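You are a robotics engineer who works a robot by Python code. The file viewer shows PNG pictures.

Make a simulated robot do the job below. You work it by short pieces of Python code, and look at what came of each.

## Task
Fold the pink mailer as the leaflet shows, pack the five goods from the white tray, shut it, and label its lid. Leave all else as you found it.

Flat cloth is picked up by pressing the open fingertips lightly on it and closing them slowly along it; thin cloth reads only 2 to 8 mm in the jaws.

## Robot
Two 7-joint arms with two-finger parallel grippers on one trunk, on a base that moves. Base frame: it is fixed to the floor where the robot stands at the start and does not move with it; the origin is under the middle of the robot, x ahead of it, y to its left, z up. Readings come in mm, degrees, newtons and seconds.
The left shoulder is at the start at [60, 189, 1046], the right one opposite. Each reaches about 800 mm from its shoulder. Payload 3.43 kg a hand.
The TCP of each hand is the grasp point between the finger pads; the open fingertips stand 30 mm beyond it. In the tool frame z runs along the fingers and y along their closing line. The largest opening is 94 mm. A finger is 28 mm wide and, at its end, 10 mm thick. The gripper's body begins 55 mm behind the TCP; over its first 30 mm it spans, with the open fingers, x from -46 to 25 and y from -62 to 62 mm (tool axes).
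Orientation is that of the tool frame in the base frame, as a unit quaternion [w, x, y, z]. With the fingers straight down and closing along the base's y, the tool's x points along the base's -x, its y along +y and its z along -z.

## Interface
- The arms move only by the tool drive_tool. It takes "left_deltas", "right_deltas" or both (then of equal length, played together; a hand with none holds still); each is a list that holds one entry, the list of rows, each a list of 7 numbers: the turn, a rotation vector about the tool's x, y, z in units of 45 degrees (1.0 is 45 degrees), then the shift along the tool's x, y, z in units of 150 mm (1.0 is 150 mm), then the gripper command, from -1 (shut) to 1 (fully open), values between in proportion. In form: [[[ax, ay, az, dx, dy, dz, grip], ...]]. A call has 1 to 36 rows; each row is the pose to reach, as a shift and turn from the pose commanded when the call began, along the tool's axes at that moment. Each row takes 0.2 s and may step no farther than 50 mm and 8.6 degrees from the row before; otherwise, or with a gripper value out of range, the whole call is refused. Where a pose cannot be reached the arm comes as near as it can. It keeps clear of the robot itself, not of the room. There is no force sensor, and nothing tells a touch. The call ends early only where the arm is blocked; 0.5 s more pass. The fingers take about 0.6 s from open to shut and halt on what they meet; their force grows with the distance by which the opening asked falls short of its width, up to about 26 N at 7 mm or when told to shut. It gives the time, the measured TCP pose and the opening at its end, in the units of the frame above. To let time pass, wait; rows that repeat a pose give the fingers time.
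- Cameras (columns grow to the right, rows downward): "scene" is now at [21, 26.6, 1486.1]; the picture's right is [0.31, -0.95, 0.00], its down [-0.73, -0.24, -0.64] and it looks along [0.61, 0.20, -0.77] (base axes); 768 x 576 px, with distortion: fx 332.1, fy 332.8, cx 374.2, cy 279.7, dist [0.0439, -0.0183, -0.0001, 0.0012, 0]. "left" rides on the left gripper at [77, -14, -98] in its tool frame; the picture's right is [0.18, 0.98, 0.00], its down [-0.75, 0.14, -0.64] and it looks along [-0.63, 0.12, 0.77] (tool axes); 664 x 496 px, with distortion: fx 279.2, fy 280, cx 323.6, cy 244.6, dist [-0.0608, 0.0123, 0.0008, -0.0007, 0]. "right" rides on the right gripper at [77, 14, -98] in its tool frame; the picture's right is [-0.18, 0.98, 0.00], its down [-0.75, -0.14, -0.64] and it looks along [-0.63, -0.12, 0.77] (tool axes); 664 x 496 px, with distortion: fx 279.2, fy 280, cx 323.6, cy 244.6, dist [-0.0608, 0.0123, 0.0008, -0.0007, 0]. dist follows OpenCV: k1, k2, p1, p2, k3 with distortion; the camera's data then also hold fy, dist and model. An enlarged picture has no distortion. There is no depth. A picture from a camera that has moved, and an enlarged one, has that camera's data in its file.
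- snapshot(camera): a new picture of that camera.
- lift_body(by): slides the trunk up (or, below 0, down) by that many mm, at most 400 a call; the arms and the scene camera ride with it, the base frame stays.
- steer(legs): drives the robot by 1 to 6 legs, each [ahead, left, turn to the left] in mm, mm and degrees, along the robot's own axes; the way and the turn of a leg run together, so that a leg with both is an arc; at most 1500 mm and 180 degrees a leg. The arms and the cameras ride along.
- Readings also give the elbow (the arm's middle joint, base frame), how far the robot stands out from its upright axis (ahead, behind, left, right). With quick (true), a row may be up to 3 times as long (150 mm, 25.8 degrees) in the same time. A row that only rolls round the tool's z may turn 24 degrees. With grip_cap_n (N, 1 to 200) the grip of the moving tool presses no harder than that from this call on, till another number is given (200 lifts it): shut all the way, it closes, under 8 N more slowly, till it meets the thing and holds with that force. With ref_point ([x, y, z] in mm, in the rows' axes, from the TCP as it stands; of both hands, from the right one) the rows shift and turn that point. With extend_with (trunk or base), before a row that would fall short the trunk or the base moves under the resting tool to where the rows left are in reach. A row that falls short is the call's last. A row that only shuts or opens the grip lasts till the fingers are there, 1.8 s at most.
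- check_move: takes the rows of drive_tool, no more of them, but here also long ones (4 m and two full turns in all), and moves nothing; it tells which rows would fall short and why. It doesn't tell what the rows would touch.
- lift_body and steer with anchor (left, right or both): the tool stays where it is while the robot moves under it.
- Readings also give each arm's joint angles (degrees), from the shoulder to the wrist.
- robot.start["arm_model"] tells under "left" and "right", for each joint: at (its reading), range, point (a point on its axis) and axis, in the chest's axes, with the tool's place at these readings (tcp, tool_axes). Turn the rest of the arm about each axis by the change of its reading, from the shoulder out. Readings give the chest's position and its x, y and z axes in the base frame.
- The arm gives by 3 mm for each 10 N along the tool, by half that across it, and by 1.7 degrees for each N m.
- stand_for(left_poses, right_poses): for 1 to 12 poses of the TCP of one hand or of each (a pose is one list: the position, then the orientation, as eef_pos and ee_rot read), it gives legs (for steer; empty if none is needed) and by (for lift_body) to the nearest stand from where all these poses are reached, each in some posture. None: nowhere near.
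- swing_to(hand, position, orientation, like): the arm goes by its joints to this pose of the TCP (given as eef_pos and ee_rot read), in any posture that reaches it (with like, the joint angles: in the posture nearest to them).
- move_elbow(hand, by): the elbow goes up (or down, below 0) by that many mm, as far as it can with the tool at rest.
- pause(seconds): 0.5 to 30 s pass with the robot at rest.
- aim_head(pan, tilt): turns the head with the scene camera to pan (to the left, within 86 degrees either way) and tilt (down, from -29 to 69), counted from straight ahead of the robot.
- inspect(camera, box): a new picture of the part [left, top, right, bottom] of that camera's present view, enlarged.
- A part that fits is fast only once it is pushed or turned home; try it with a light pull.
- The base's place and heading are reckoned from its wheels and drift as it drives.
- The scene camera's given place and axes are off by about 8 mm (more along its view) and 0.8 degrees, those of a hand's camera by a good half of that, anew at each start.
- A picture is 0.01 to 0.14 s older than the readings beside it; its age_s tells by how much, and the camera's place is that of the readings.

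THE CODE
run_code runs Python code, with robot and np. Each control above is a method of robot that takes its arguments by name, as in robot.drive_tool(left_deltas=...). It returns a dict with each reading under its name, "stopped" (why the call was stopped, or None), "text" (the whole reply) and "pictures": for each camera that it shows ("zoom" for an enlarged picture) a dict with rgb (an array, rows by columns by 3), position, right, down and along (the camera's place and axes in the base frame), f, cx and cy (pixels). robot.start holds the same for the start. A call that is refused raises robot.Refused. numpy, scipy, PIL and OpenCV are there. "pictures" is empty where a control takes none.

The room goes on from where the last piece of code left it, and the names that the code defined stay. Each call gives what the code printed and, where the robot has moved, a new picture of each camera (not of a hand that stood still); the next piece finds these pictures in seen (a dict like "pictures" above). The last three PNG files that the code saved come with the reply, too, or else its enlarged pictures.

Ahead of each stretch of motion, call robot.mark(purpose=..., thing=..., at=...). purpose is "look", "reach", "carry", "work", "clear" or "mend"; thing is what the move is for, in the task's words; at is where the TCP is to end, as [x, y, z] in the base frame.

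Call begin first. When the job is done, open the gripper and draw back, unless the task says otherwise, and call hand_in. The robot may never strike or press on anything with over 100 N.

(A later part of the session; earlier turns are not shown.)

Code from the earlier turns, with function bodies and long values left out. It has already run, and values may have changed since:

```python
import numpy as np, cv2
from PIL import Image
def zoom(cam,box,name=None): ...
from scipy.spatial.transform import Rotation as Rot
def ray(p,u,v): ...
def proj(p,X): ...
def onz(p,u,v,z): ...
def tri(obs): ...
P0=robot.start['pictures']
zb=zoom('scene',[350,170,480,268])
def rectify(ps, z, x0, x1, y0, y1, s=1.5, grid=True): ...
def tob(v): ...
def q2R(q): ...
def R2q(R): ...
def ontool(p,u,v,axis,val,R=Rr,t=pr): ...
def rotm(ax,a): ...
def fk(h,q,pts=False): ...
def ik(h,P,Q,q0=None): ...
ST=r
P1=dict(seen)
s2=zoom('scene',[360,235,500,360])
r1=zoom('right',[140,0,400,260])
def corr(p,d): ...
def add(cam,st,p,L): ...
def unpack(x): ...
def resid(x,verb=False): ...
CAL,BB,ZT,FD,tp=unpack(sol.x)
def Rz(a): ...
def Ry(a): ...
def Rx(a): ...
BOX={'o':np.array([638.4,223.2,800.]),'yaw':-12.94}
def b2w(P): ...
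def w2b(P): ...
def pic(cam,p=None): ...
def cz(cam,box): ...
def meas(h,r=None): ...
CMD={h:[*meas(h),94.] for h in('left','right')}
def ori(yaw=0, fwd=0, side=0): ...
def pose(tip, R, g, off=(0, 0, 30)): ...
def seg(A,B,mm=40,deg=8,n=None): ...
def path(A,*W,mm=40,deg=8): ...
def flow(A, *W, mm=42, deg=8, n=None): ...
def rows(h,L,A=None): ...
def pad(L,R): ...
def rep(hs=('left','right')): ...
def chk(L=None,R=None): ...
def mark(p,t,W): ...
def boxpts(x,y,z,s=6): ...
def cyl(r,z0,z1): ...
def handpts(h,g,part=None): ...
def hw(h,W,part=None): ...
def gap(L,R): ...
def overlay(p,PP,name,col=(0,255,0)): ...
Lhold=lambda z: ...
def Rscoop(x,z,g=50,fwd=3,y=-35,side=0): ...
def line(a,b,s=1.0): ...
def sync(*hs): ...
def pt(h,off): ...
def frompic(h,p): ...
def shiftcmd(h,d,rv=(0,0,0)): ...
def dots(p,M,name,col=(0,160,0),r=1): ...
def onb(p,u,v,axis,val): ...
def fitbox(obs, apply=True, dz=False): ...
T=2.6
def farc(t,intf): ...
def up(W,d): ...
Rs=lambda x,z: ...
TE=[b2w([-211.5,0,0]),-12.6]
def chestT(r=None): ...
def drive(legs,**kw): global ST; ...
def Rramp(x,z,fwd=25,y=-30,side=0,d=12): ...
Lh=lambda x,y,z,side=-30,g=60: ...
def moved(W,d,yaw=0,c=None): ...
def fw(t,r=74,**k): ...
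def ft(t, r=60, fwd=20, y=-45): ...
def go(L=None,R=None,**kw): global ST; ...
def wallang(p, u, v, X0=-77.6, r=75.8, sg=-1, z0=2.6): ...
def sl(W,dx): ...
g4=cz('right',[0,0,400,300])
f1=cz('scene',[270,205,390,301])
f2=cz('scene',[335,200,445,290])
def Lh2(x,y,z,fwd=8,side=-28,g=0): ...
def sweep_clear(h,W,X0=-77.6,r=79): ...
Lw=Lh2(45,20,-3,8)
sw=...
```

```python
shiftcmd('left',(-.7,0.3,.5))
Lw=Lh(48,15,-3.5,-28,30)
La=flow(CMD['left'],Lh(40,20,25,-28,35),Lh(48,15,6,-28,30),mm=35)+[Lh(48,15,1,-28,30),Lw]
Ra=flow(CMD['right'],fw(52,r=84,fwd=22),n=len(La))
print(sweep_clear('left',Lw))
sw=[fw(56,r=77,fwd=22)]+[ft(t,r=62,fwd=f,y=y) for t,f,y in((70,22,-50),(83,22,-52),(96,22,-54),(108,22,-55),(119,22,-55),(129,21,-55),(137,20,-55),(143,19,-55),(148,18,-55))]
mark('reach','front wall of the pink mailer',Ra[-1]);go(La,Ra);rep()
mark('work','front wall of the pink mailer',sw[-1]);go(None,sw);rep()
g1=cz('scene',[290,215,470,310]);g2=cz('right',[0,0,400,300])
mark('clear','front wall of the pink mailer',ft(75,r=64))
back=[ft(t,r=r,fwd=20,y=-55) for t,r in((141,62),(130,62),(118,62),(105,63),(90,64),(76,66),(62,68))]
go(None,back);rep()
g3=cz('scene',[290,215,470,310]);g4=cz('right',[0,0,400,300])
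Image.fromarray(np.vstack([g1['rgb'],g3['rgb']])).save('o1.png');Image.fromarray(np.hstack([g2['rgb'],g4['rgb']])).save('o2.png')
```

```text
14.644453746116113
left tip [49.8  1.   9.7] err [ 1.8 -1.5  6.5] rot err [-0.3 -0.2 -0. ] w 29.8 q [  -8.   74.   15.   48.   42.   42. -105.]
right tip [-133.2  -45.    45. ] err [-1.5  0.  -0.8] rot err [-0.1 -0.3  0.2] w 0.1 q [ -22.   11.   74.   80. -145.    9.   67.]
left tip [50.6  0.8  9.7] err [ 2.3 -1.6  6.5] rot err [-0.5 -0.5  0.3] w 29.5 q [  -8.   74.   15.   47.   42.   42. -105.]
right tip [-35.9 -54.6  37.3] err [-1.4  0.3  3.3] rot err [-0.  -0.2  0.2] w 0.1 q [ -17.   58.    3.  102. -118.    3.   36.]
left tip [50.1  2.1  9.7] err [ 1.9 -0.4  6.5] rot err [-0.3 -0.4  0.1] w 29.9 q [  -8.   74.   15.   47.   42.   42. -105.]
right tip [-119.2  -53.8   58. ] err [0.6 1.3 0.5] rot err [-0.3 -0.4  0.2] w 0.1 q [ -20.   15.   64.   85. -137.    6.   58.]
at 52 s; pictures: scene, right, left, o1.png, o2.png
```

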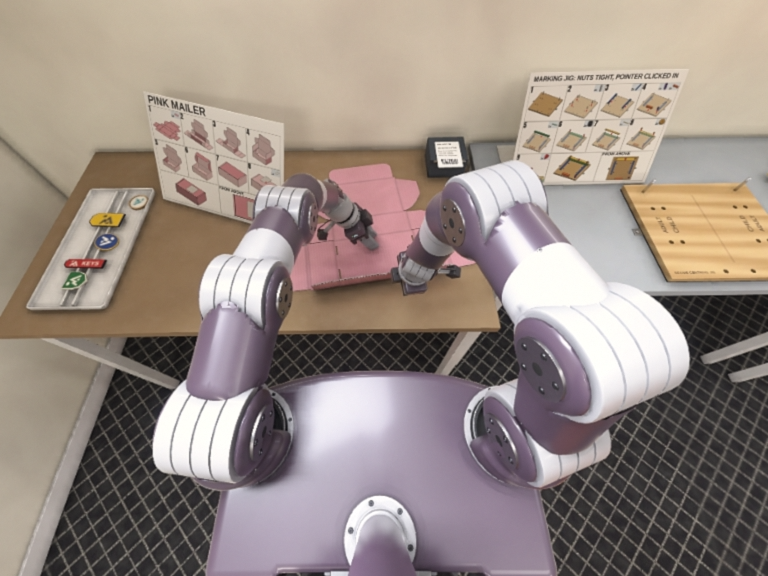

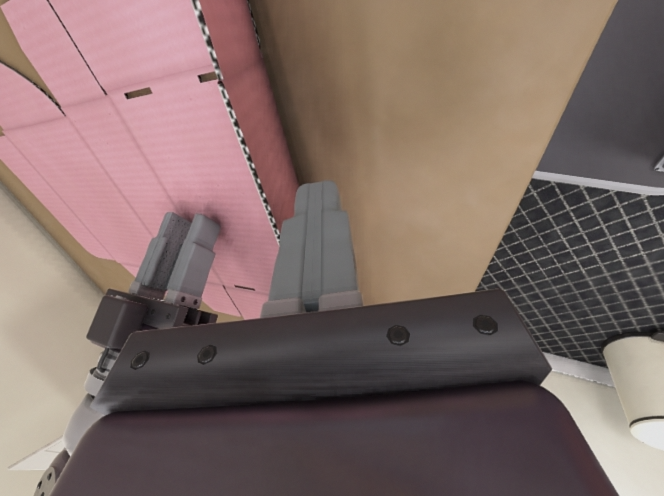

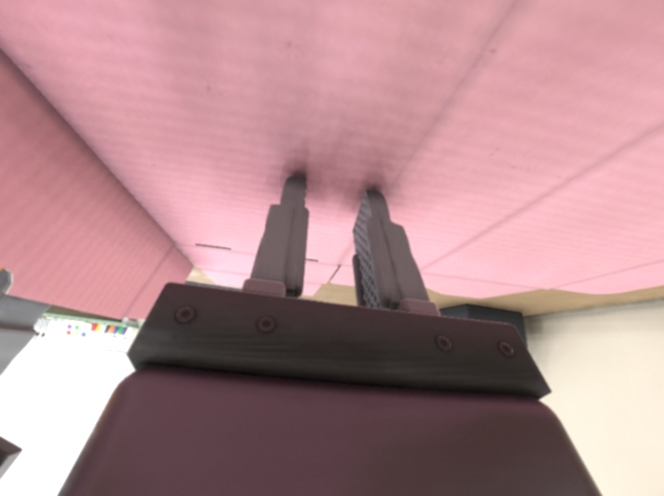

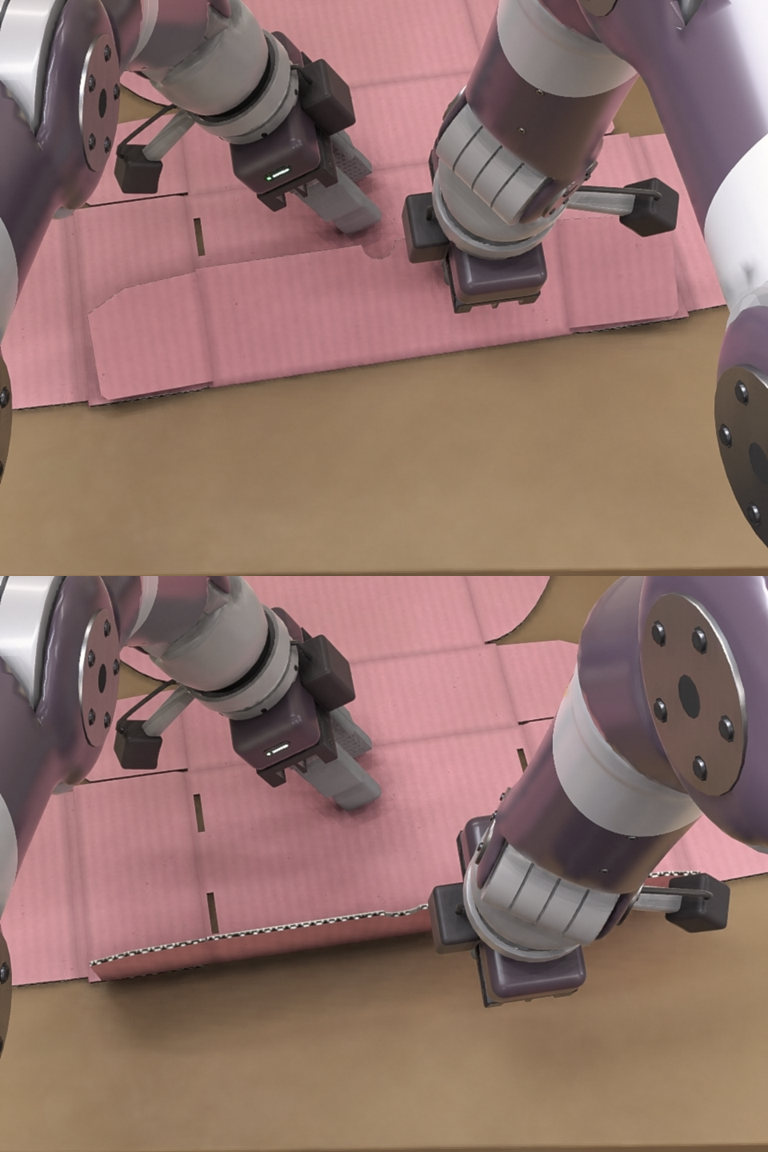

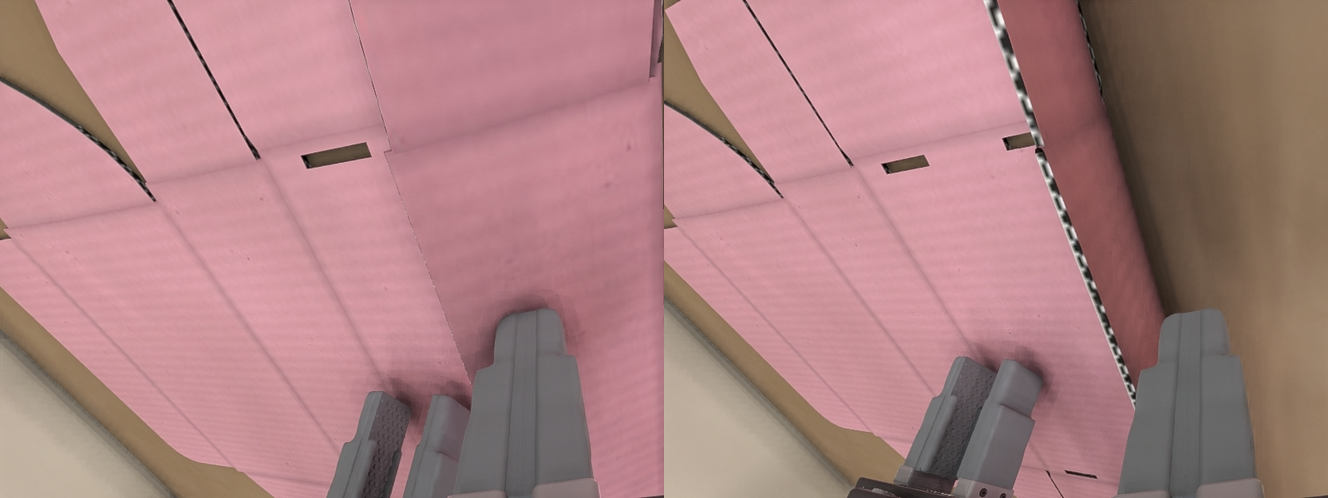

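```python
fitbox([(g3,197.5,218,(56.15,114.4,T)),(g3,201.5,255,(24.9,114.4,T)),(g3,210,317,(-24.9,114.4,T)),(g3,88,405,(-77.7,198.6,T)),(g3,520,173,(56.15,-114.4,T)),(g3,519,147,(77.7,-118.5,T))][:5])
print(wallang(g1,196,268,r=75.8)[0],wallang(g2,385,152)[0]);print(wallang(g3,215,361)[0],wallang(g3,380,337)[0],wallang(g4,375,150)[0])
print(onb(g1,196,268,1,118.5),onb(g2,385,152,1,-118.5),onb(g4,375,150,1,-118.5))
```

```text
shift(box frame) [ 1.32 -1.01  0.  ] dyaw [0.58] res [0.6 0.1 0.2 0.2 0.5]
(146.1, array([-13.9, 117.9,  45.4])) (143.4, array([ -15., -119.,   49.]))
(72.2, array([-100.8,  112.5,   74.8])) (72.1, array([-100.9,   13.3,   74.7])) (72.6, array([-100.3, -118.3,   74.9]))
[ -3.38 118.5   29.74] [ -11.84 -118.5    44.75] [-101.64 -118.5    76.58]
at 52 s; pictures: none, as the robot has not moved
```

```python
sw=[ft(t,r=63,fwd=f,y=-58) for t,f in((76,21),(91,21),(106,21),(120,21),(133,21),(144,20),(153,18))]
sw+=[pose([x,-58,z],ori(90,f,0),0) for x,z,f in((-25,22,15),(-22,13,12),(-21,7,10),(-21,5,10))]
print(gap(None,sw))
mark('work','front wall of the pink mailer',sw[-1]);go(None,sw);rep()
g1=cz('scene',[290,215,470,310]);g2=cz('right',[0,0,400,300])
back=[pose([-24,-58,18],ori(90,14,0),0)]+[ft(t,r=r,fwd=f,y=-56) for t,r,f in((150,63,18),(135,63,20),(120,63,19),(105,63,16),(91,64,13),(78,68,10))]
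mark('clear','front wall of the pink mailer',back[-1])
go(None,back);rep()
g3=cz('scene',[290,215,470,310]);g4=cz('right',[0,0,400,300])
Image.fromarray(np.vstack([g1['rgb'],g3['rgb']])).save('o1.png');Image.fromarray(np.hstack([g2['rgb'],g4['rgb']])).save('o2.png')
```

```text
[93. 79. 65. 53. 42. 33. 26. 21. 16. 15. 15.]
left tip [46.2  2.8 10.1] err [-0.6 -0.2  6.9] rot err [-0.3 -0.2  0.1] w 30.0 q [  -8.   74.   15.   49.   42.   42. -105.]
right tip [-20.1 -56.9  19.5] err [ 0.4  1.1 14.5] rot err [-0.  -0.9  0.3] w 0.1 q [-15.  61.   8.  85.  -4.  16. -80.]
left tip [47.2  2.1  9.5] err [ 0.6 -1.   6.3] rot err [-0.2  0.1 -0.1] w 29.6 q [  -8.   73.   15.   49.   42.   42. -105.]
right tip [-103.4  -56.4   67.6] err [-0.5 -0.4  1.5] rot err [-0.  -0.1  0.3] w 0.1 q [-17.  46.   9. 110. -14.   6. -69.]
at 58 s; pictures: scene, right, o1.png, o2.png
```

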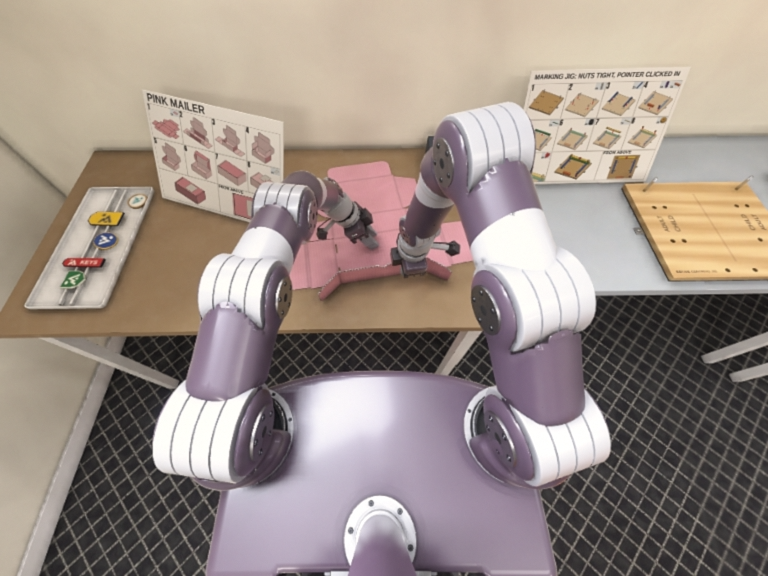

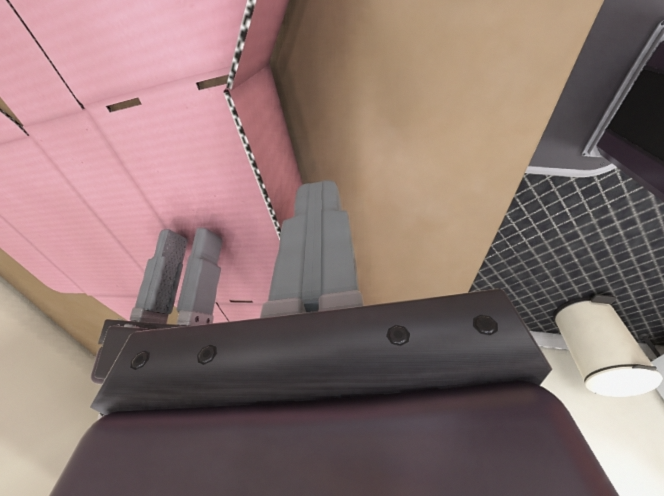

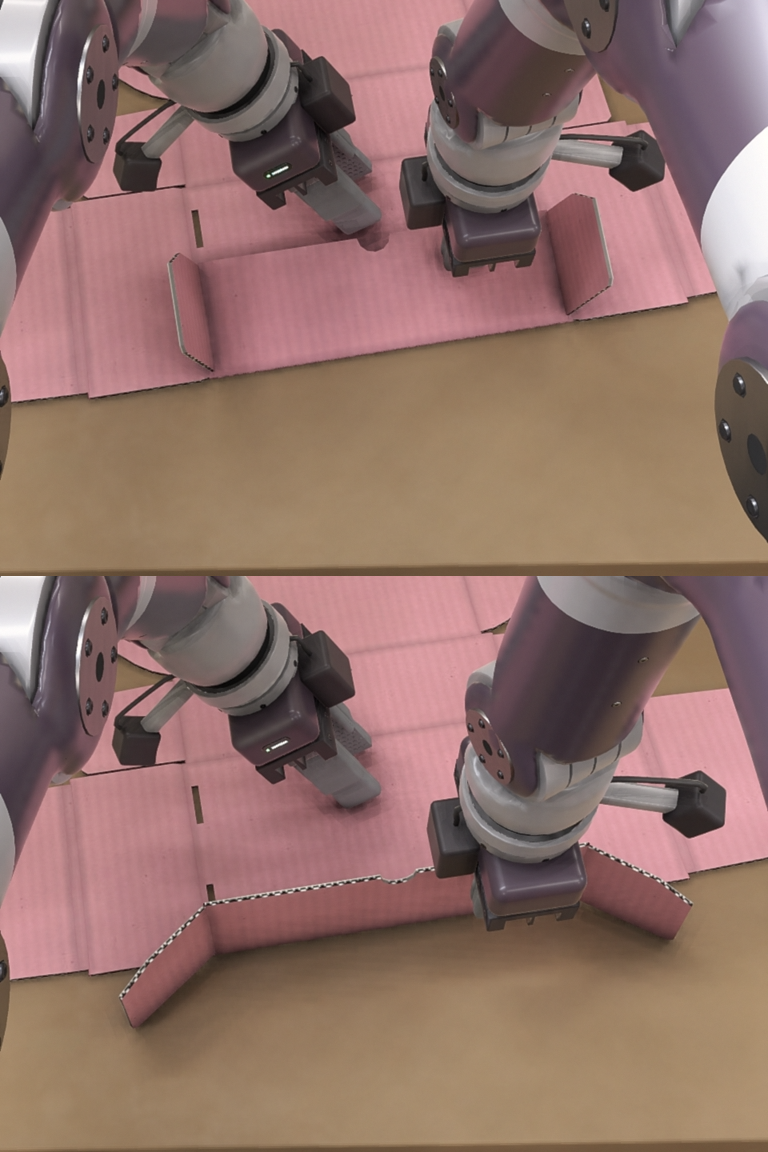

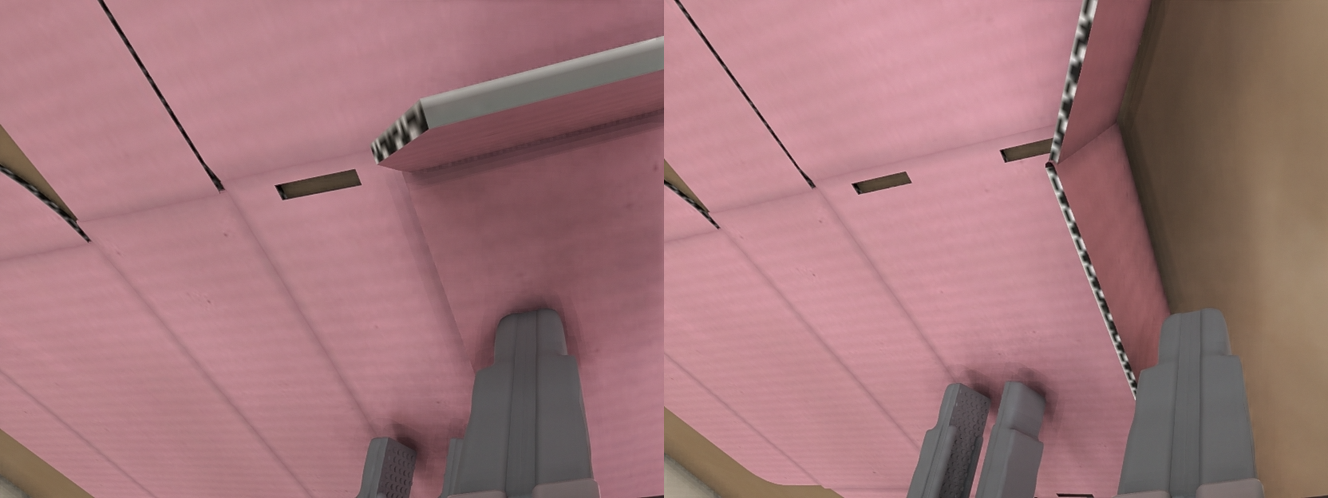

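```python
fitbox([(g3,195,210,(56.15,114.4,T)),(g3,200,247,(24.9,114.4,T)),(g3,209.5,308.5,(-24.9,114.4,T)),(g3,89,398,(-77.7,198.6,T)),(g4,192,190,(56.15,-114.4,T)),(g4,244,178,(24.9,-114.4,T))])
print(wallang(g3,208,328)[0],wallang(g3,375,303)[0],wallang(g3,585,268)[0],wallang(g4,386,165)[0],wallang(g1,203,262)[0])
print(onb(g3,121,421,2,66),onb(g3,692,328,2,66));print(BOX,w2b(TE[0]));rep()
ps=cz('scene',[250,300,510,345]);print([onb(pic('scene'),*uv,2,0).round(1) for uv in[(100,331.5),(300,330),(440,328)]])
```

```text
shift(box frame) [ 4.55 -0.28  0.  ] dyaw [0.68] res [0.1 0.4 0.1 0.1 0.4 0.5]
(83.9, array([-85.7, 115.4,  78. ])) (83.5, array([-86.2,  14.6,  77.9])) (84.7, array([ -84.6, -115.3,   78.1])) (84.8, array([ -84.5, -118.9,   78.1])) (131.5, array([-27.4, 113.2,  59.4]))
[-131.98  173.31   66.  ] [-130.59 -171.34   66.  ]
{'o': array([655.44, 221.24, 800.  ]), 'yaw': np.float64(-2.9212754839571606)} [-222.19   33.19    0.  ]
left tip [42.7  1.9  9.5] err [ 0.6 -1.   6.3] rot err [-0.2  0.1 -0.1] w 29.6 q [  -8.   73.   15.   49.   42.   42. -105.]
right tip [-108.6  -54.9   67.6] err [-0.5 -0.4  1.5] rot err [-0.  -0.1  0.3] w 0.1 q [-17.  46.   9. 110. -14.   6. -69.]
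[array([-104.4,  731.4,    0. ]), array([-191.8,  236.1,    0. ]), array([-249.9, -117.1,    0. ])]
at 58 s; pictures: 163_zoom.png
```

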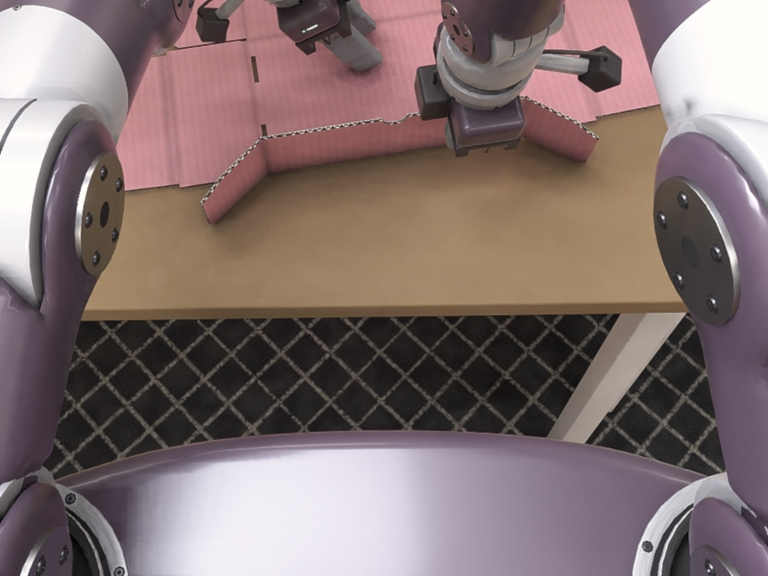

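```python
def ridge(p,cols,rowsr):
    g=cv2.GaussianBlur(p['rgb'].astype(np.float32).mean(2),(0,0),1.0);out=[]
    for c in cols:
        d=np.diff(g[rowsr[0]:rowsr[1],c-3:c+4].mean(1));out.append([(rowsr[0]+k+.5,round(float(d[k]),1)) for k in np.argsort(d)[:40] if d[k]<=d[max(k-1,0)] and d[k]<=d[min(k+1,len(d)-1)]][:2])
    return out
print(ridge(ps,[100,300,500,640],(290,330)))
E=np.array([b2w(onb(ps,u,v,2,0)) for u,v in[(100,309.5),(300,307),(500,304),(640,302)]])
d=E[0]-E[-1];TY=np.degrees(np.arctan2(d[1],d[0]))-90;print(TY,E)
rp=np.array([*ST['robot x, y, heading'][:2],800]);exT=Rz(TY)[:,0];D=(E.mean(0)-rp)@exT;TO=rp+exT*D;print(D,TO,(TE[0]-rp)@exT)
def w2t(P):return (np.array(P,float)-TO)@Rz(TY)
def t2w(P):return TO+np.array(P,float)@Rz(TY).T
print('box',w2t(BOX['o']),BOX['yaw']-TY)
def ikw(h,W,q0=None,dz=0):
    C=np.array(ST['chest axes']).T;c=np.array(ST['chest position'])+[0,0,dz]
    C=Rz(ST['robot x, y, heading'][2])
    return ik(h,C.T@(W[0]-c),C.T@W[1],q0)
save=dict(BOX)
for yc in(0,40):
    BOX.update(o=t2w([42,yc,0]),yaw=TY)
    for tilt in(40,45,50):
        q,e=ikw('left',Lh(-42,35,0,-tilt,40),ST['left_joint angles']);print(yc,'L',tilt,q.round(0),round(e,1))
    for nm,W in(('start',pose([140,-105,25],ori(90,0,62),0)),('startU',pose([140,-105,25],ori(-90,0,62),0)),('mid',pose([90,-105,60],ori(-90,0,75),0)),('end',pose([40,-95,48],ori(-90,0,50),0))):
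        for q0 in([-20,50,30,50,90,-80,0],[-20,50,30,50,-90,-80,0]):
            q,e=ikw('right',W,q0)
            if e<15:print(yc,nm,q.round(0),round(e,1))
BOX.update(save)
```

```text
[[(np.float64(319.5), -15.0), (np.float64(309.5), -13.6)], [(np.float64(317.5), -14.0), (np.float64(306.5), -13.1)], [(np.float64(314.5), -23.5), (np.float64(303.5), -13.5)], [(np.float64(301.5), -14.5), (np.float64(309.5), -0.4)]]
-12.296402404873021 [[485.78 506.62 800.  ]
 [448.76 338.   800.  ]
 [412.21 169.36 800.  ]
 [386.54  51.36 800.  ]]
325.57843880841017 [436.01 278.66 800.  ] 327.5752301308129
box [226.62  -9.37   0.  ] 9.37512692091586
0 L 40 [  -2.   20.   83.   71.   86.   40. -171.] 0.0
0 L 45 [   1.   21.   87.   66.   83.   46. -171.] 0.0
0 L 50 [   5.   24.   90.   60.   80.   51. -171.] 0.0
0 start [  15.   75.   23.   54. -117.  -72.   28.] 0.0
0 start [  15.   73.   29.   49. -117.  -73.   30.] 0.0
0 startU [  15.   68.   54.   19. -119.  -77. -141.] 0.0
0 mid [  19.   61.   64.   23. -114.  -87. -150.] 0.0
0 end [13. 48. 37. 86. 69. 53. 11.] 0.0
0 end [  13.   27.   83.   44. -120.  -60. -151.] 0.0
40 L 40 [   7.   20.   83.   71.   77.   41. -171.] 0.0
40 L 45 [  10.   22.   85.   66.   74.   47. -171.] 0.0
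40 L 50 [  13.   25.   87.   60.   72.   52. -171.] 0.0
40 start [  10.   74.   24.   57. -112.  -69.   27.] 0.0
40 start [  10.   71.   30.   51. -112.  -70.   29.] 0.0
40 startU [  10.   65.   57.   19. -116.  -74. -141.] 0.0
40 mid [  14.   58.   68.   23. -110.  -84. -151.] 0.0
40 end [ 7. 46. 40. 85. 76. 52. 11.] 0.0
40 end [   7.   25.   87.   43. -116.  -57. -150.] 0.0
at 58 s; pictures: none, as the robot has not moved
```

```python
def Rp_(x,z,g,f=4,y=-55): return pose([x,y,z],ori(90,f,0),g)
Ra=flow(CMD['right'],Rp_(-104,84,22,7),Rp_(-90,88,30,5),Rp_(-86,74,30,5),Rp_(-83.5,46,30,5),mm=18)
mark('reach','front wall of the pink mailer',Ra[-1])
Ra+=[Rp_(-83.5,46,0,5)]
go(None,Ra);rep()
save=dict(BOX);tgt=dict(o=t2w([42,20,0]),yaw=TY)
BOX.update(tgt)
for dy in(-10,0,10,20):
    W=Lh(-42,35,0,-45,40);W=moved(W,(0,0,0),dy,(-42,35,0));q,e=ikw('left',W,ST['left_joint angles']);print(dy,q.round(0),round(e,1))
BOX.update(save)
```

```text
left tip [43.   1.8  9.7] err [ 0.8 -1.   6.5] rot err [-0.3  0.1  0.1] w 30.1 q [  -8.   73.   15.   49.   42.   42. -105.]
right tip [-83.  -56.5  46.7] err [ 0.3 -1.4  0.7] rot err [-0.3 -0.3  0.2] w 6.7 q [-16.  54.   5. 100.  -3.  16. -81.]
-10 [   5.   30.   75.   69.   69.   47. -171.] 0.0
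0 [   6.   22.   87.   65.   78.   46. -171.] 0.0
10 [   6.   15.   94.   65.   88.   45. -171.] 3.7
20 [   5.   14.   94.   70.   98.   44. -171.] 14.2
at 60 s; pictures: scene, right
```

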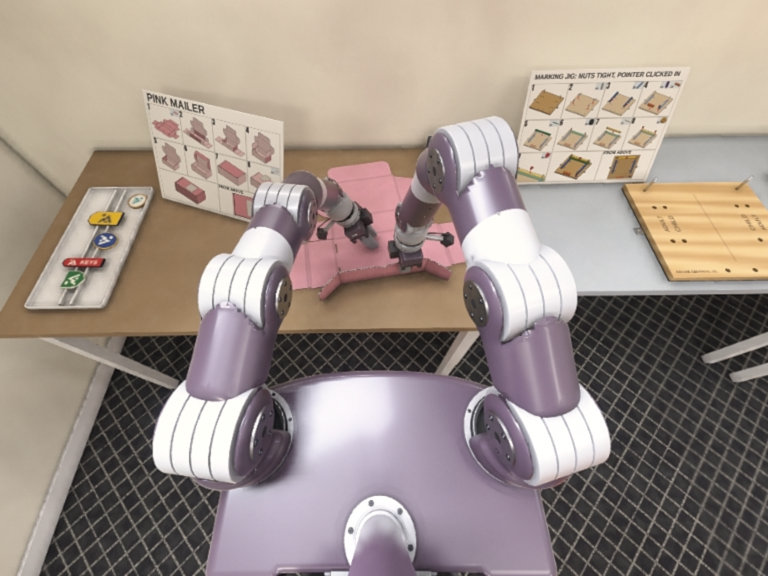

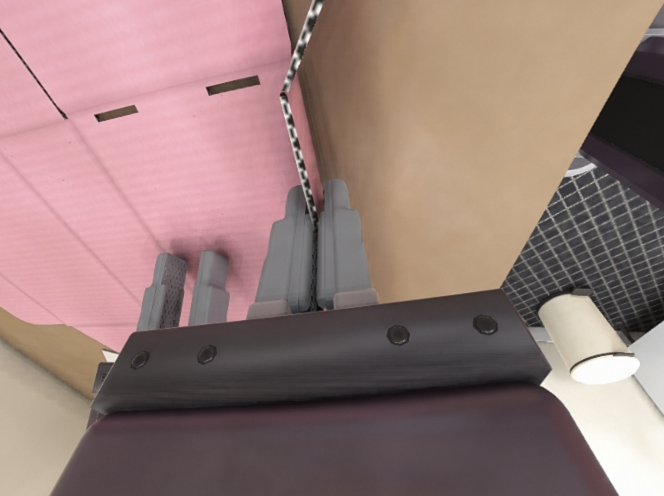

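```python
f1=cz('right',[260,160,370,242]);f2=cz('right',[260,230,370,312]);f3=cz('left',[0,230,200,380])
```

```text
at 60 s; pictures: 166_zoom.png, 167_zoom.png, 168_zoom.png
```

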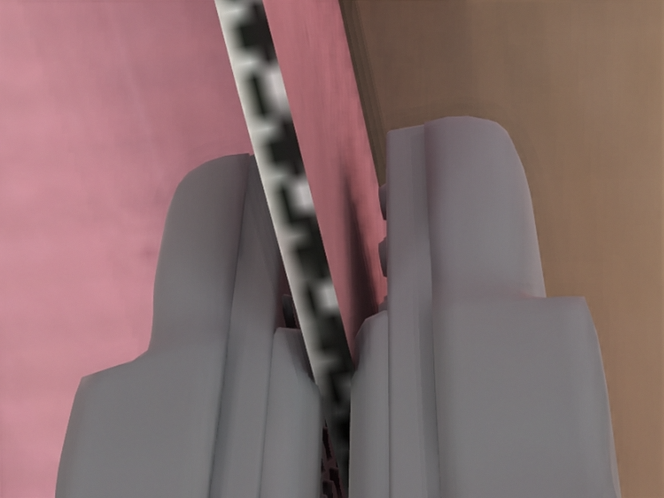

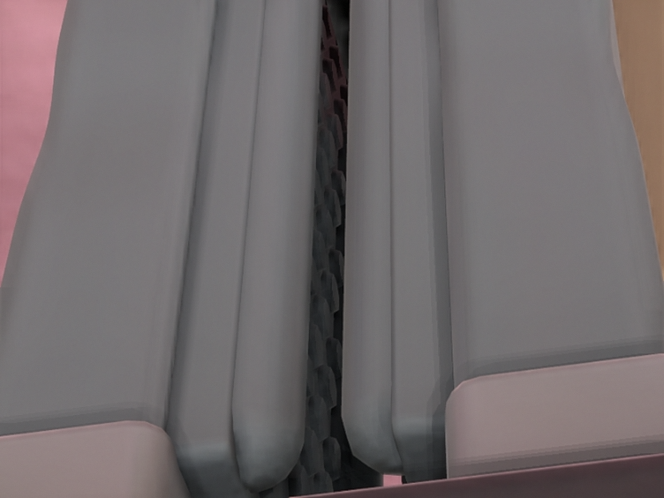

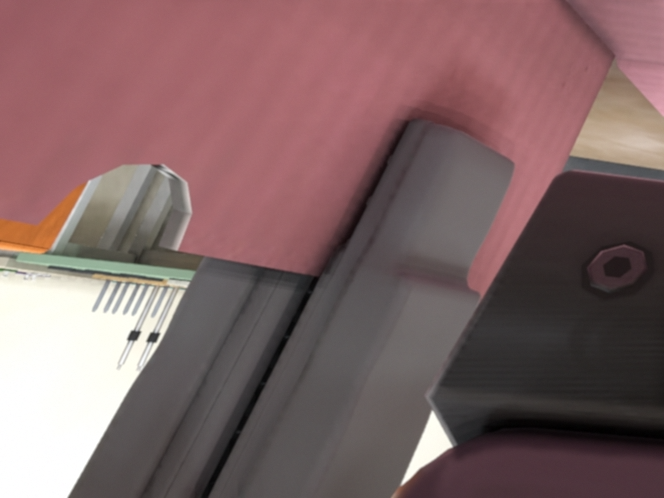

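```python
def rigid(W,B0,B1):
    R=Rz(B1['yaw']-B0['yaw']);return [B1['o']+R@(W[0]-B0['o']),R@W[1],W[2]]
def rotab(W,c,axis,a):
    R=rotm(Rz(BOX['yaw'])@np.array(axis,float),a);c=b2w(c);return [c+R@(W[0]-c),R@W[1],W[2]]
save=dict(BOX)
Rend=rigid(CMD['right'],save,tgt)
BOX.update(tgt)
for tilt in(30,36,42):
    W=Lh(-42,35,12,-tilt,40);Lp=flow(CMD['left'],up(CMD['left'],(0,3,14)),W)+[Lh(-42,35,0,-tilt,40)]
    Lp+=seg(Lp[-1],rotab(Lp[-1],(-42,0,0),(0,1,0),-20))
    print(tilt,end=' ');chk(Lp,seg(CMD['right'],Rend,n=8))
BOX.update(save)
```

```text
30 15 rows: left hand would fall short: row 14, 15 (row 14: joint 3, 7 at its end (1 is at the shoulder); short by 6.0 mm and 7.0 degrees; another posture of the arm reaches the last pose; with extend_with the robot looks for a place from which the rows are in reach)
36 15 rows: left hand would fall short: row 14, 15 (row 14: joint 3, 7 at its end (1 is at the shoulder); short by 7.0 mm and 9.0 degrees; another posture of the arm reaches the last pose; with extend_with the robot looks for a place from which the rows are in reach)
42 15 rows: left hand would fall short: row 13, 14, 15 (row 13: joint 3, 7 at its end (1 is at the shoulder); short by 2.0 mm and 3.0 degrees; another posture of the arm reaches the last pose; with extend_with the robot looks for a place from which the rows are in reach)
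at 60 s; pictures: scene
```

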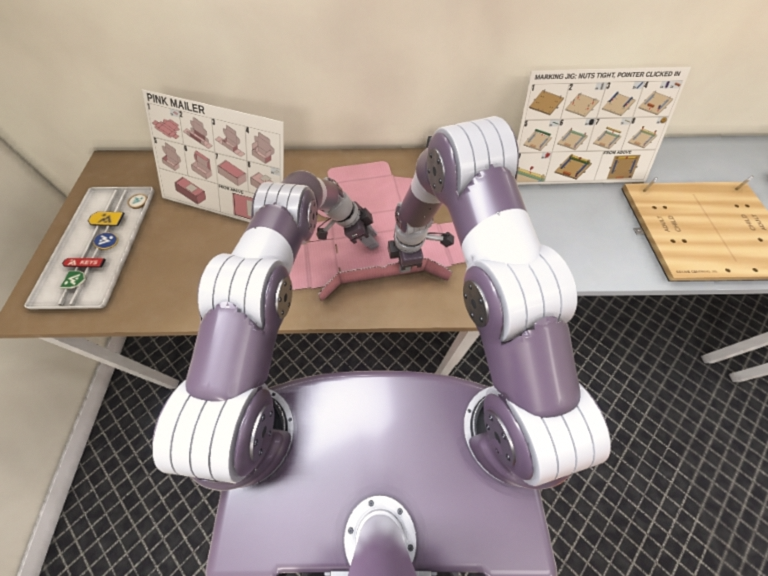

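```python
def LhU(x,y,z,tilt=45,g=40): return pose([x,y,z],ori(90,0,-tilt),g,(-14,0,30))
def sq(A,B,n):
    return seg(A,B,n=n)
L0=CMD['left'];L1=up(L0,(0,6,16))
N=16
def lerpB(t): return dict(o=save['o']+(tgt['o']-save['o'])*t,yaw=save['yaw']+(tgt['yaw']-save['yaw'])*t)
Lp=[up(L0,(0,2,8)),up(L0,(0,12,28))];Rp=[CMD['right']]*2
for i in range(1,N+1):
    t=i/N;s=t*t*(3-2*t)
    BOX.update(lerpB(s))
    x=np.interp(t,[0,.55,1],[42,10,-38]);y=np.interp(t,[0,.3,.7,1],[15,65,65,45]);z=np.interp(t,[0,.3,.7,1],[35,60,60,22])
    yaw=np.interp(t,[0,.8,1],[-90,90,90]);tl=np.interp(t,[0,.3,.5,1],[28,22,25,45])
    Lp.append(pose([x,y,z],ori(yaw,0,-tl),30+10*t));Rp.append(rigid(CMD['right'],save,lerpB(s)))
BOX.update(tgt)
print(gap(Lp,Rp))
tail=[LhU(-42,35,6),LhU(-42,35,0)];tail+=seg(tail[-1],rotab(tail[-1],(-42,0,0),(0,1,0),-20))
chk(Lp+tail,Rp)
print([round(float(np.degrees(Rot.from_matrix(a[1].T@b[1]).magnitude())),1) for a,b in zip([L0]+Lp,Lp)])
BOX.update(save)
```

```text
[42. 42. 48. 50. 56. 62. 64. 64. 70. 61. 54. 53. 61. 61. 62. 61. 62. 64.]
23 rows: every row is in reach
[0.0, 0.0, 15.1, 13.9, 13.7, 13.6, 13.4, 13.4, 13.3, 13.3, 13.5, 13.6, 13.6, 13.7, 11.1, 2.5, 2.5, 2.5]
at 60 s; pictures: scene
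```

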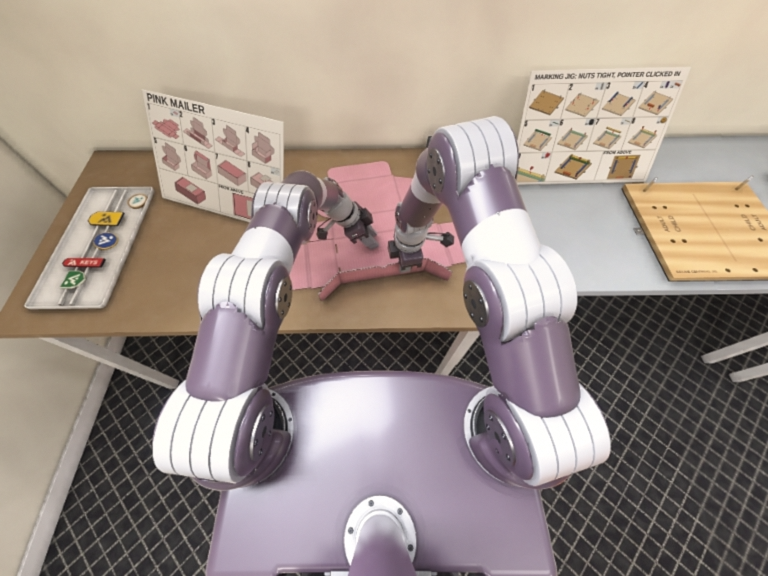

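```python
def dense(L,R):
    L,R,n=pad(L,R);out={}
    cur={h:CMD[h] for h in CMD};res={'left':[],'right':[]}
    for i in range(n):
        k=1
        for h,X in(('left',L),('right',R)):
            if X:k=max(k,int(np.ceil(np.linalg.norm(X[i][0]-cur[h][0])/49.5)),int(np.ceil(np.degrees(Rot.from_matrix(cur[h][1].T@X[i][1]).magnitude())/8.5)))
        for h,X in(('left',L),('right',R)):
            if X:res[h]+=seg(cur[h],X[i],n=k);cur[h]=X[i]
    return res['left'] or None,res['right'] or None
_go2=go
def go(L=None,R=None,**kw):
    if not kw.get('quick'): L,R=dense(L,R)
    return _go2(L,R,**kw)
N=29
Lp=[up(L0,(0,2,8)),up(L0,(0,12,28))];Rp=[CMD['right']]*2
for i in range(1,N+1):
    t=i/N;s=t*t*(3-2*t)
    BOX.update(lerpB(s))
    x=np.interp(t,[0,.55,1],[42,10,-38]);y=np.interp(t,[0,.3,.7,1],[15,65,65,45]);z=np.interp(t,[0,.3,.7,1],[35,60,60,22])
    yaw=np.interp(t,[0,.85,1],[-90,90,90]);tl=np.interp(t,[0,.3,.5,1],[28,22,25,45])
    Lp.append(pose([x,y,z],ori(yaw,0,-tl),30+10*t));Rp.append(rigid(CMD['right'],save,lerpB(s)))
BOX.update(tgt)
mark('carry','pink mailer blank to the table edge',Rp[-1])
go(Lp,Rp);rep()
f1=cz('scene',[280,240,400,345]);f2=cz('right',[0,0,400,300])
```

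```text
left tip [-36.7  42.9  23.2] err [ 1.1 -2.1  1.2] rot err [-0.1 -0.3  0.2] w 40.1 q [ 10.  46.  40. 102.  90.  44. -12.]
right tip [-82.4 -54.6  46.1] err [1.1 0.5 0.1] rot err [-0.3 -0.1  0.5] w 6.7 q [-38.   7.  67.  97. -35.   6. -18.]
at 66 s; pictures: scene, right, left, 176_zoom.png, 177_zoom.png
```

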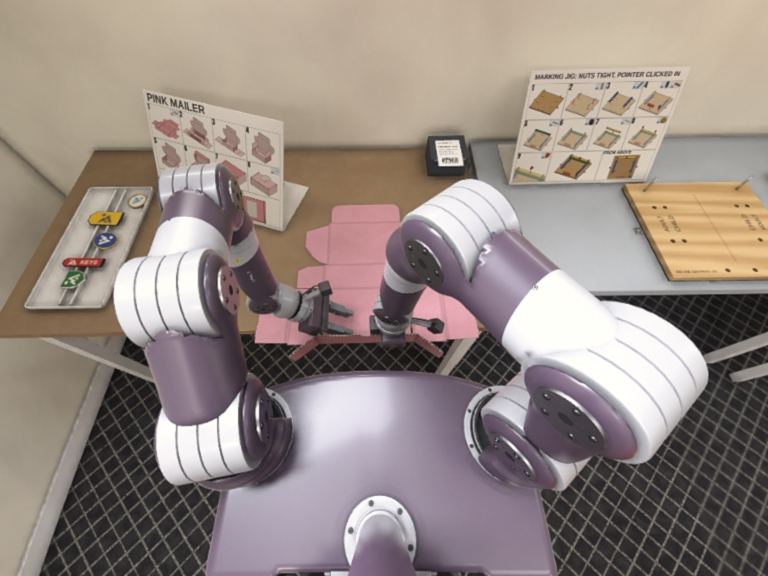

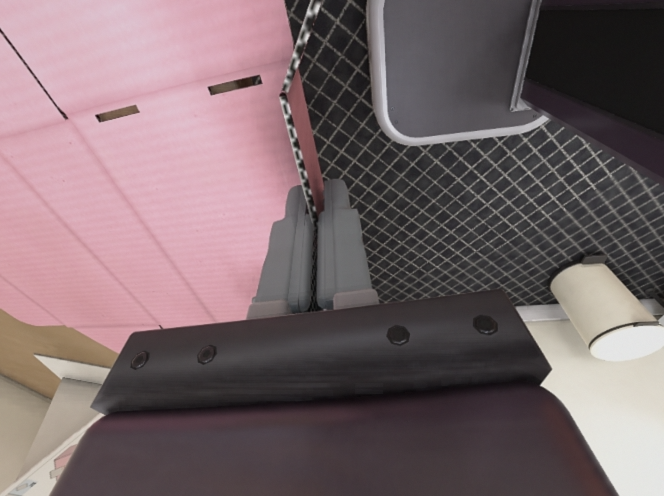

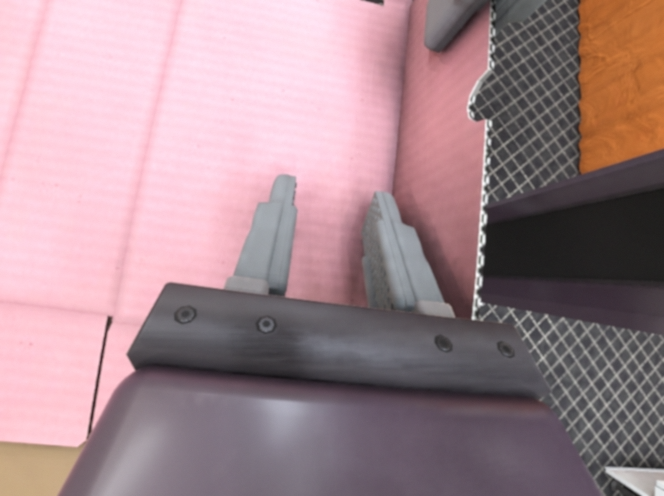

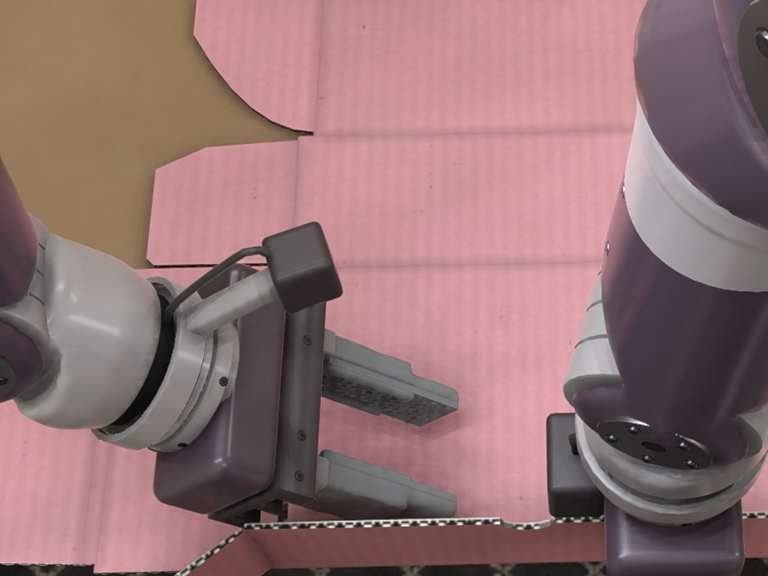

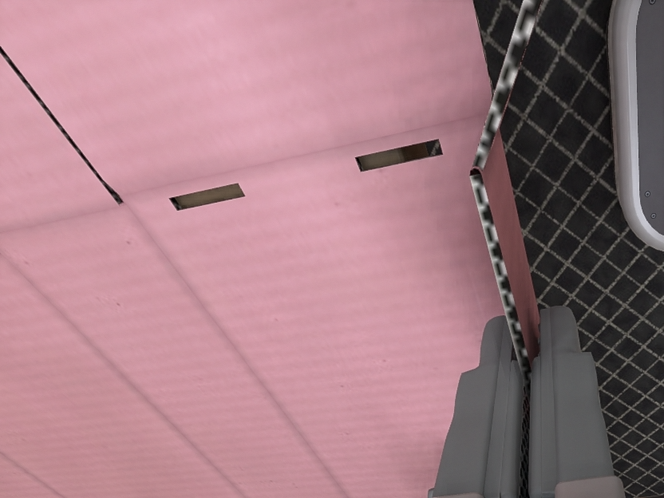

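```python
fitbox([(f2,173,204,(56.15,-114.4,T)),(f2,242,189,(24.9,-114.4,T)),(f2,359,164,(-24.9,-114.4,T)),(f2,441,147,(-56.15,-114.4,T)),(f1,156,170,(135.9,190,T)),(f1,299,138,(153.2,117.8,T)),(f1,94,571,(-77.7,198.6,T))])
print(w2t(BOX['o']),BOX['yaw']-TY)
def ear(h,al,g,z=40,r=47,X0=-82.5,fwd=5,extra=0):
    # front ear; far finger pushes, closing axis along X
    s=-1 if h=='right' else 1;a=np.radians(al)
    d=np.array([np.sin(a),s*np.cos(a)]);n=np.array([-np.cos(a),s*np.sin(a)])
    c=np.array([X0,s*118.5])+r*d+(5*abs(n[0])+14*abs(n[1])+1.3+extra)*n
    return pose([c[0],c[1],z],ori(90,fwd,0),g,(0,-(g/2+5),30))
def sqz(h,g,z=40,y=72,fwd=5,xo=-85.5):
    s=-1 if h=='right' else 1
    return pose([xo,s*y,z],ori(90,fwd,0),g,(0,g/2,30))
R0=[CMD['right'][0],CMD['right'][1],20.]
Ra=[R0]+flow(R0,Rp_(-86,80,20,3),Rp_(-100,90,18,0,-68),Rp_(-122,75,16,-4,-105),ear('right',-41,16,fwd=-4,extra=8),mm=25)
Rb=[ear('right',a,g,fwd=f) for a,g,f in((-30,18,-3),(-10,24,-1),(10,32,1),(30,42,3),(50,52,5),(70,62,5),(90,66,5),(108,66,5),(125,60,5),(138,52,5))]+[sqz('right',g,y=y) for g,y in((38,80),(27,77),(18,76),(18,76))]
print(gap([LhU(-38,35,0)],Ra+Rb));chk(None,Ra+Rb)
print([w2b(w[0]+w[1]@[0,w[2]/2,30]).round(0)[:2] for w in Rb]);print([w2b(w[0]+w[1]@[0,-w[2]/2,30]).round(0)[:2] for w in Rb])
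```

```text
shift(box frame) [-1.4  1.3  0. ] dyaw [0.77] res [0.6 0.6 0.4 0.4 0.6 0.7 1.4]
[40.6 21.3  0. ] 0.7685698391991451
[ 45.  44.  48.  66.  86. 104. 120. 134. 145. 154. 156. 155. 149. 139. 123. 108.  93.  82.  69.  66.  65.  65.]
22 rows: every row is in reach
[array([-140., -153.]), array([-128., -163.]), array([-120., -166.]), array([-117., -166.]), array([-113., -160.]), array([-111., -150.]), array([-106., -134.]), array([-104., -119.]), array([-100., -104.]), array([-97., -93.]), array([-85., -80.]), array([-85., -77.]), array([-85., -76.]), array([-85., -76.])]
[array([-122., -153.]), array([-104., -163.]), array([ -88., -166.]), array([ -75., -166.]), array([ -61., -160.]), array([ -49., -150.]), array([ -40., -134.]), array([ -38., -119.]), array([ -40., -104.]), array([-45., -93.]), array([-48., -80.]), array([-59., -77.]), array([-68., -76.]), array([-68., -76.])]
at 66 s; pictures: scene
```

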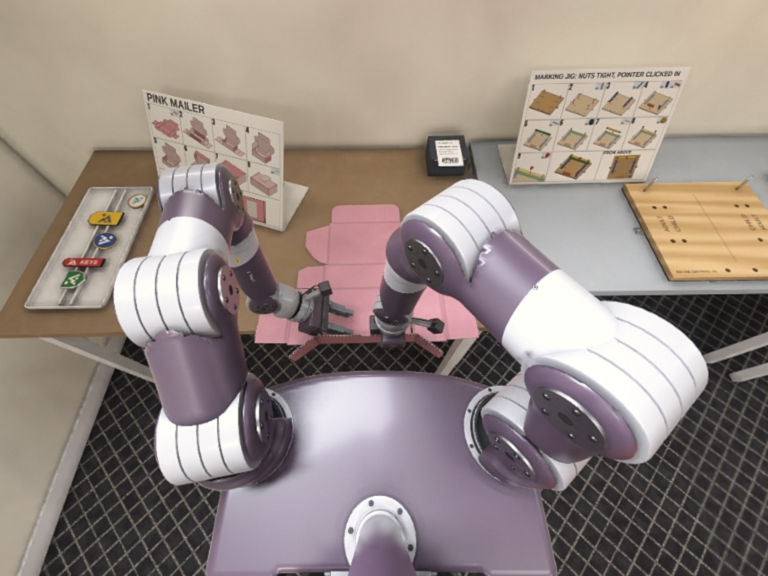

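```python
shiftcmd('left',(.6,-1,.6))
La=[LhU(-37,38,12),LhU(-37,35,5),LhU(-37,35,1),LhU(-37,35,-2.5)]
mark('reach','base of the pink mailer',La[-1]);go(La,None)
mark('reach','right front ear',Ra[-1]);go(None,Ra)
mark('work','right front ear',Rb[-1]);go(None,Rb);rep()
g2=cz('right',[100,40,460,310])
Rc=[sqz('right',34,y=78,z=42),ear('right',135,54,z=46),ear('right',115,62,z=54),ear('right',95,62,z=66),ear('right',80,50,z=84,extra=4),ear('right',70,30,z=100,extra=10)]
mark('clear','right front ear',Rc[-1]);go(None,Rc);rep()
g4=cz('right',[100,40,460,310]);g5=cz('left',[250,0,610,270])
Image.fromarray(np.hstack([g2['rgb'],g4['rgb']])).save('o2.png');Image.fromarray(g5['rgb']).save('o1.png')
```

```text
left tip [-36.5  24.3  13.2] err [ 0.4 -0.4  5.5] rot err [-0.9 -0.2 -0. ] w 39.9 q [  6.  50.  39. 102.  95.  46. -15.]
right tip [-76.1 -76.5  40.7] err [ 0.2 -0.5 -0.1] rot err [ 0.1 -0.4 -0.1] w 18.4 q [-33.  -3.  83.  87. -17.  10. -41.]
left tip [-36.7  24.3  13.2] err [ 0.2 -0.5  5.5] rot err [-0.9 -0.2 -0. ] w 39.9 q [  6.  50.  39. 102.  95.  46. -15.]
right tip [ -67.7 -158.6   97.8] err [-0.7  0.6 -0.4] rot err [-0.1 -0.4 -0. ] w 29.6 q [-14.  -6.  64. 110. -12.   7. -65.]
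at 75 s; pictures: scene, right, left, o2.png, o1.png
```

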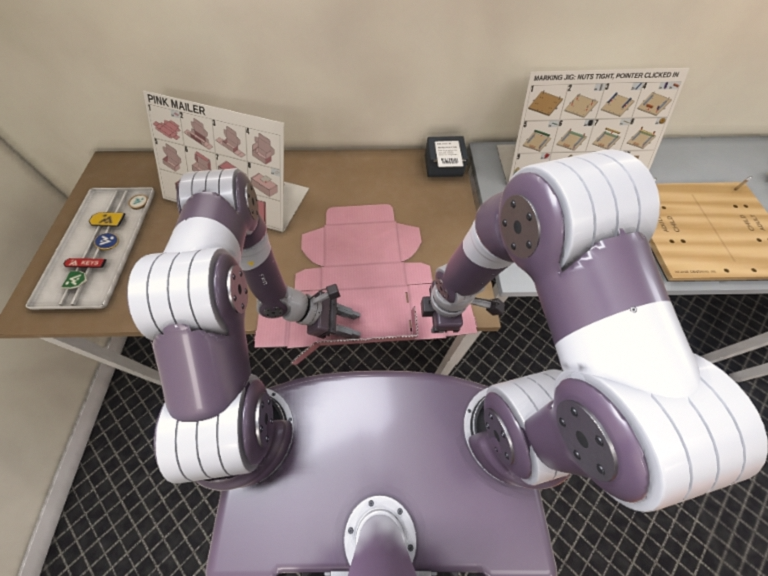

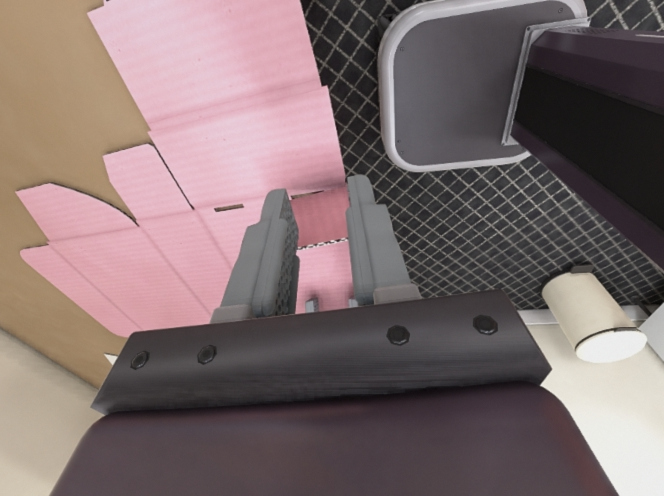

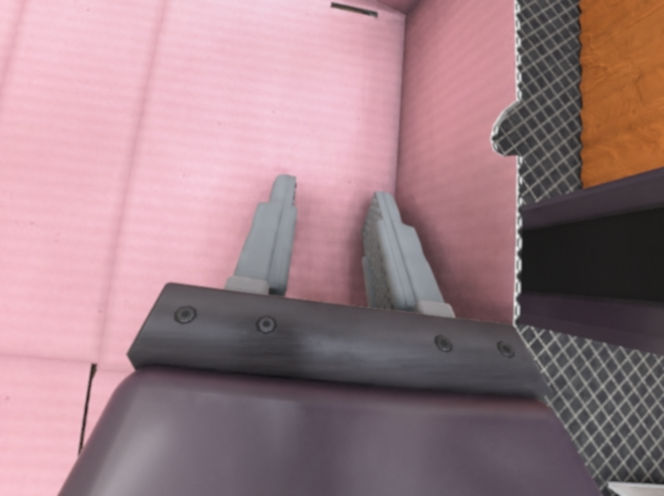

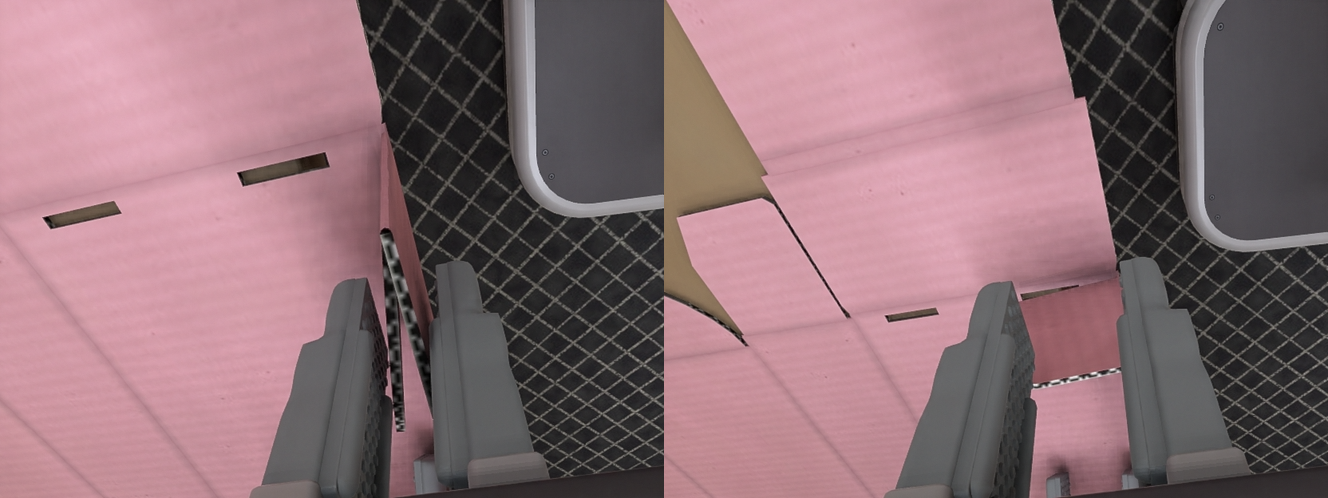

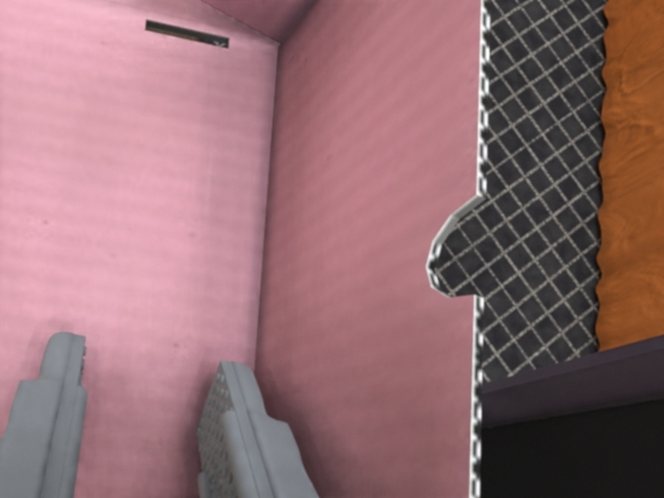

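```python
pr1c=corr(P1['right'],CAL['right']);ps1=corr(P1['scene'],CAL['scene']);pr0=corr(P0['right'],CAL['right'])
X,e=tri([(pr1c,96,110),(ps1,512,334),(pr0,326,241)]);print(w2t(X),e)
X,e=tri([(corr(s2,CAL['scene']),748,470),(corr(r1,CAL['right']),5,213)]);print(w2t(X),e)
f1=cz('scene',[295,255,435,350]);f2=cz('right',[90,120,360,320]);f3=cz('scene',[440,130,620,310])
```

```text
[  91.42 -336.46   14.24] [1.9, 2.6, 0.7]
[  87.61 -332.19   13.37] [2.3, 2.3]
at 75 s; pictures: 189_zoom.png, 190_zoom.png, 191_zoom.png
```

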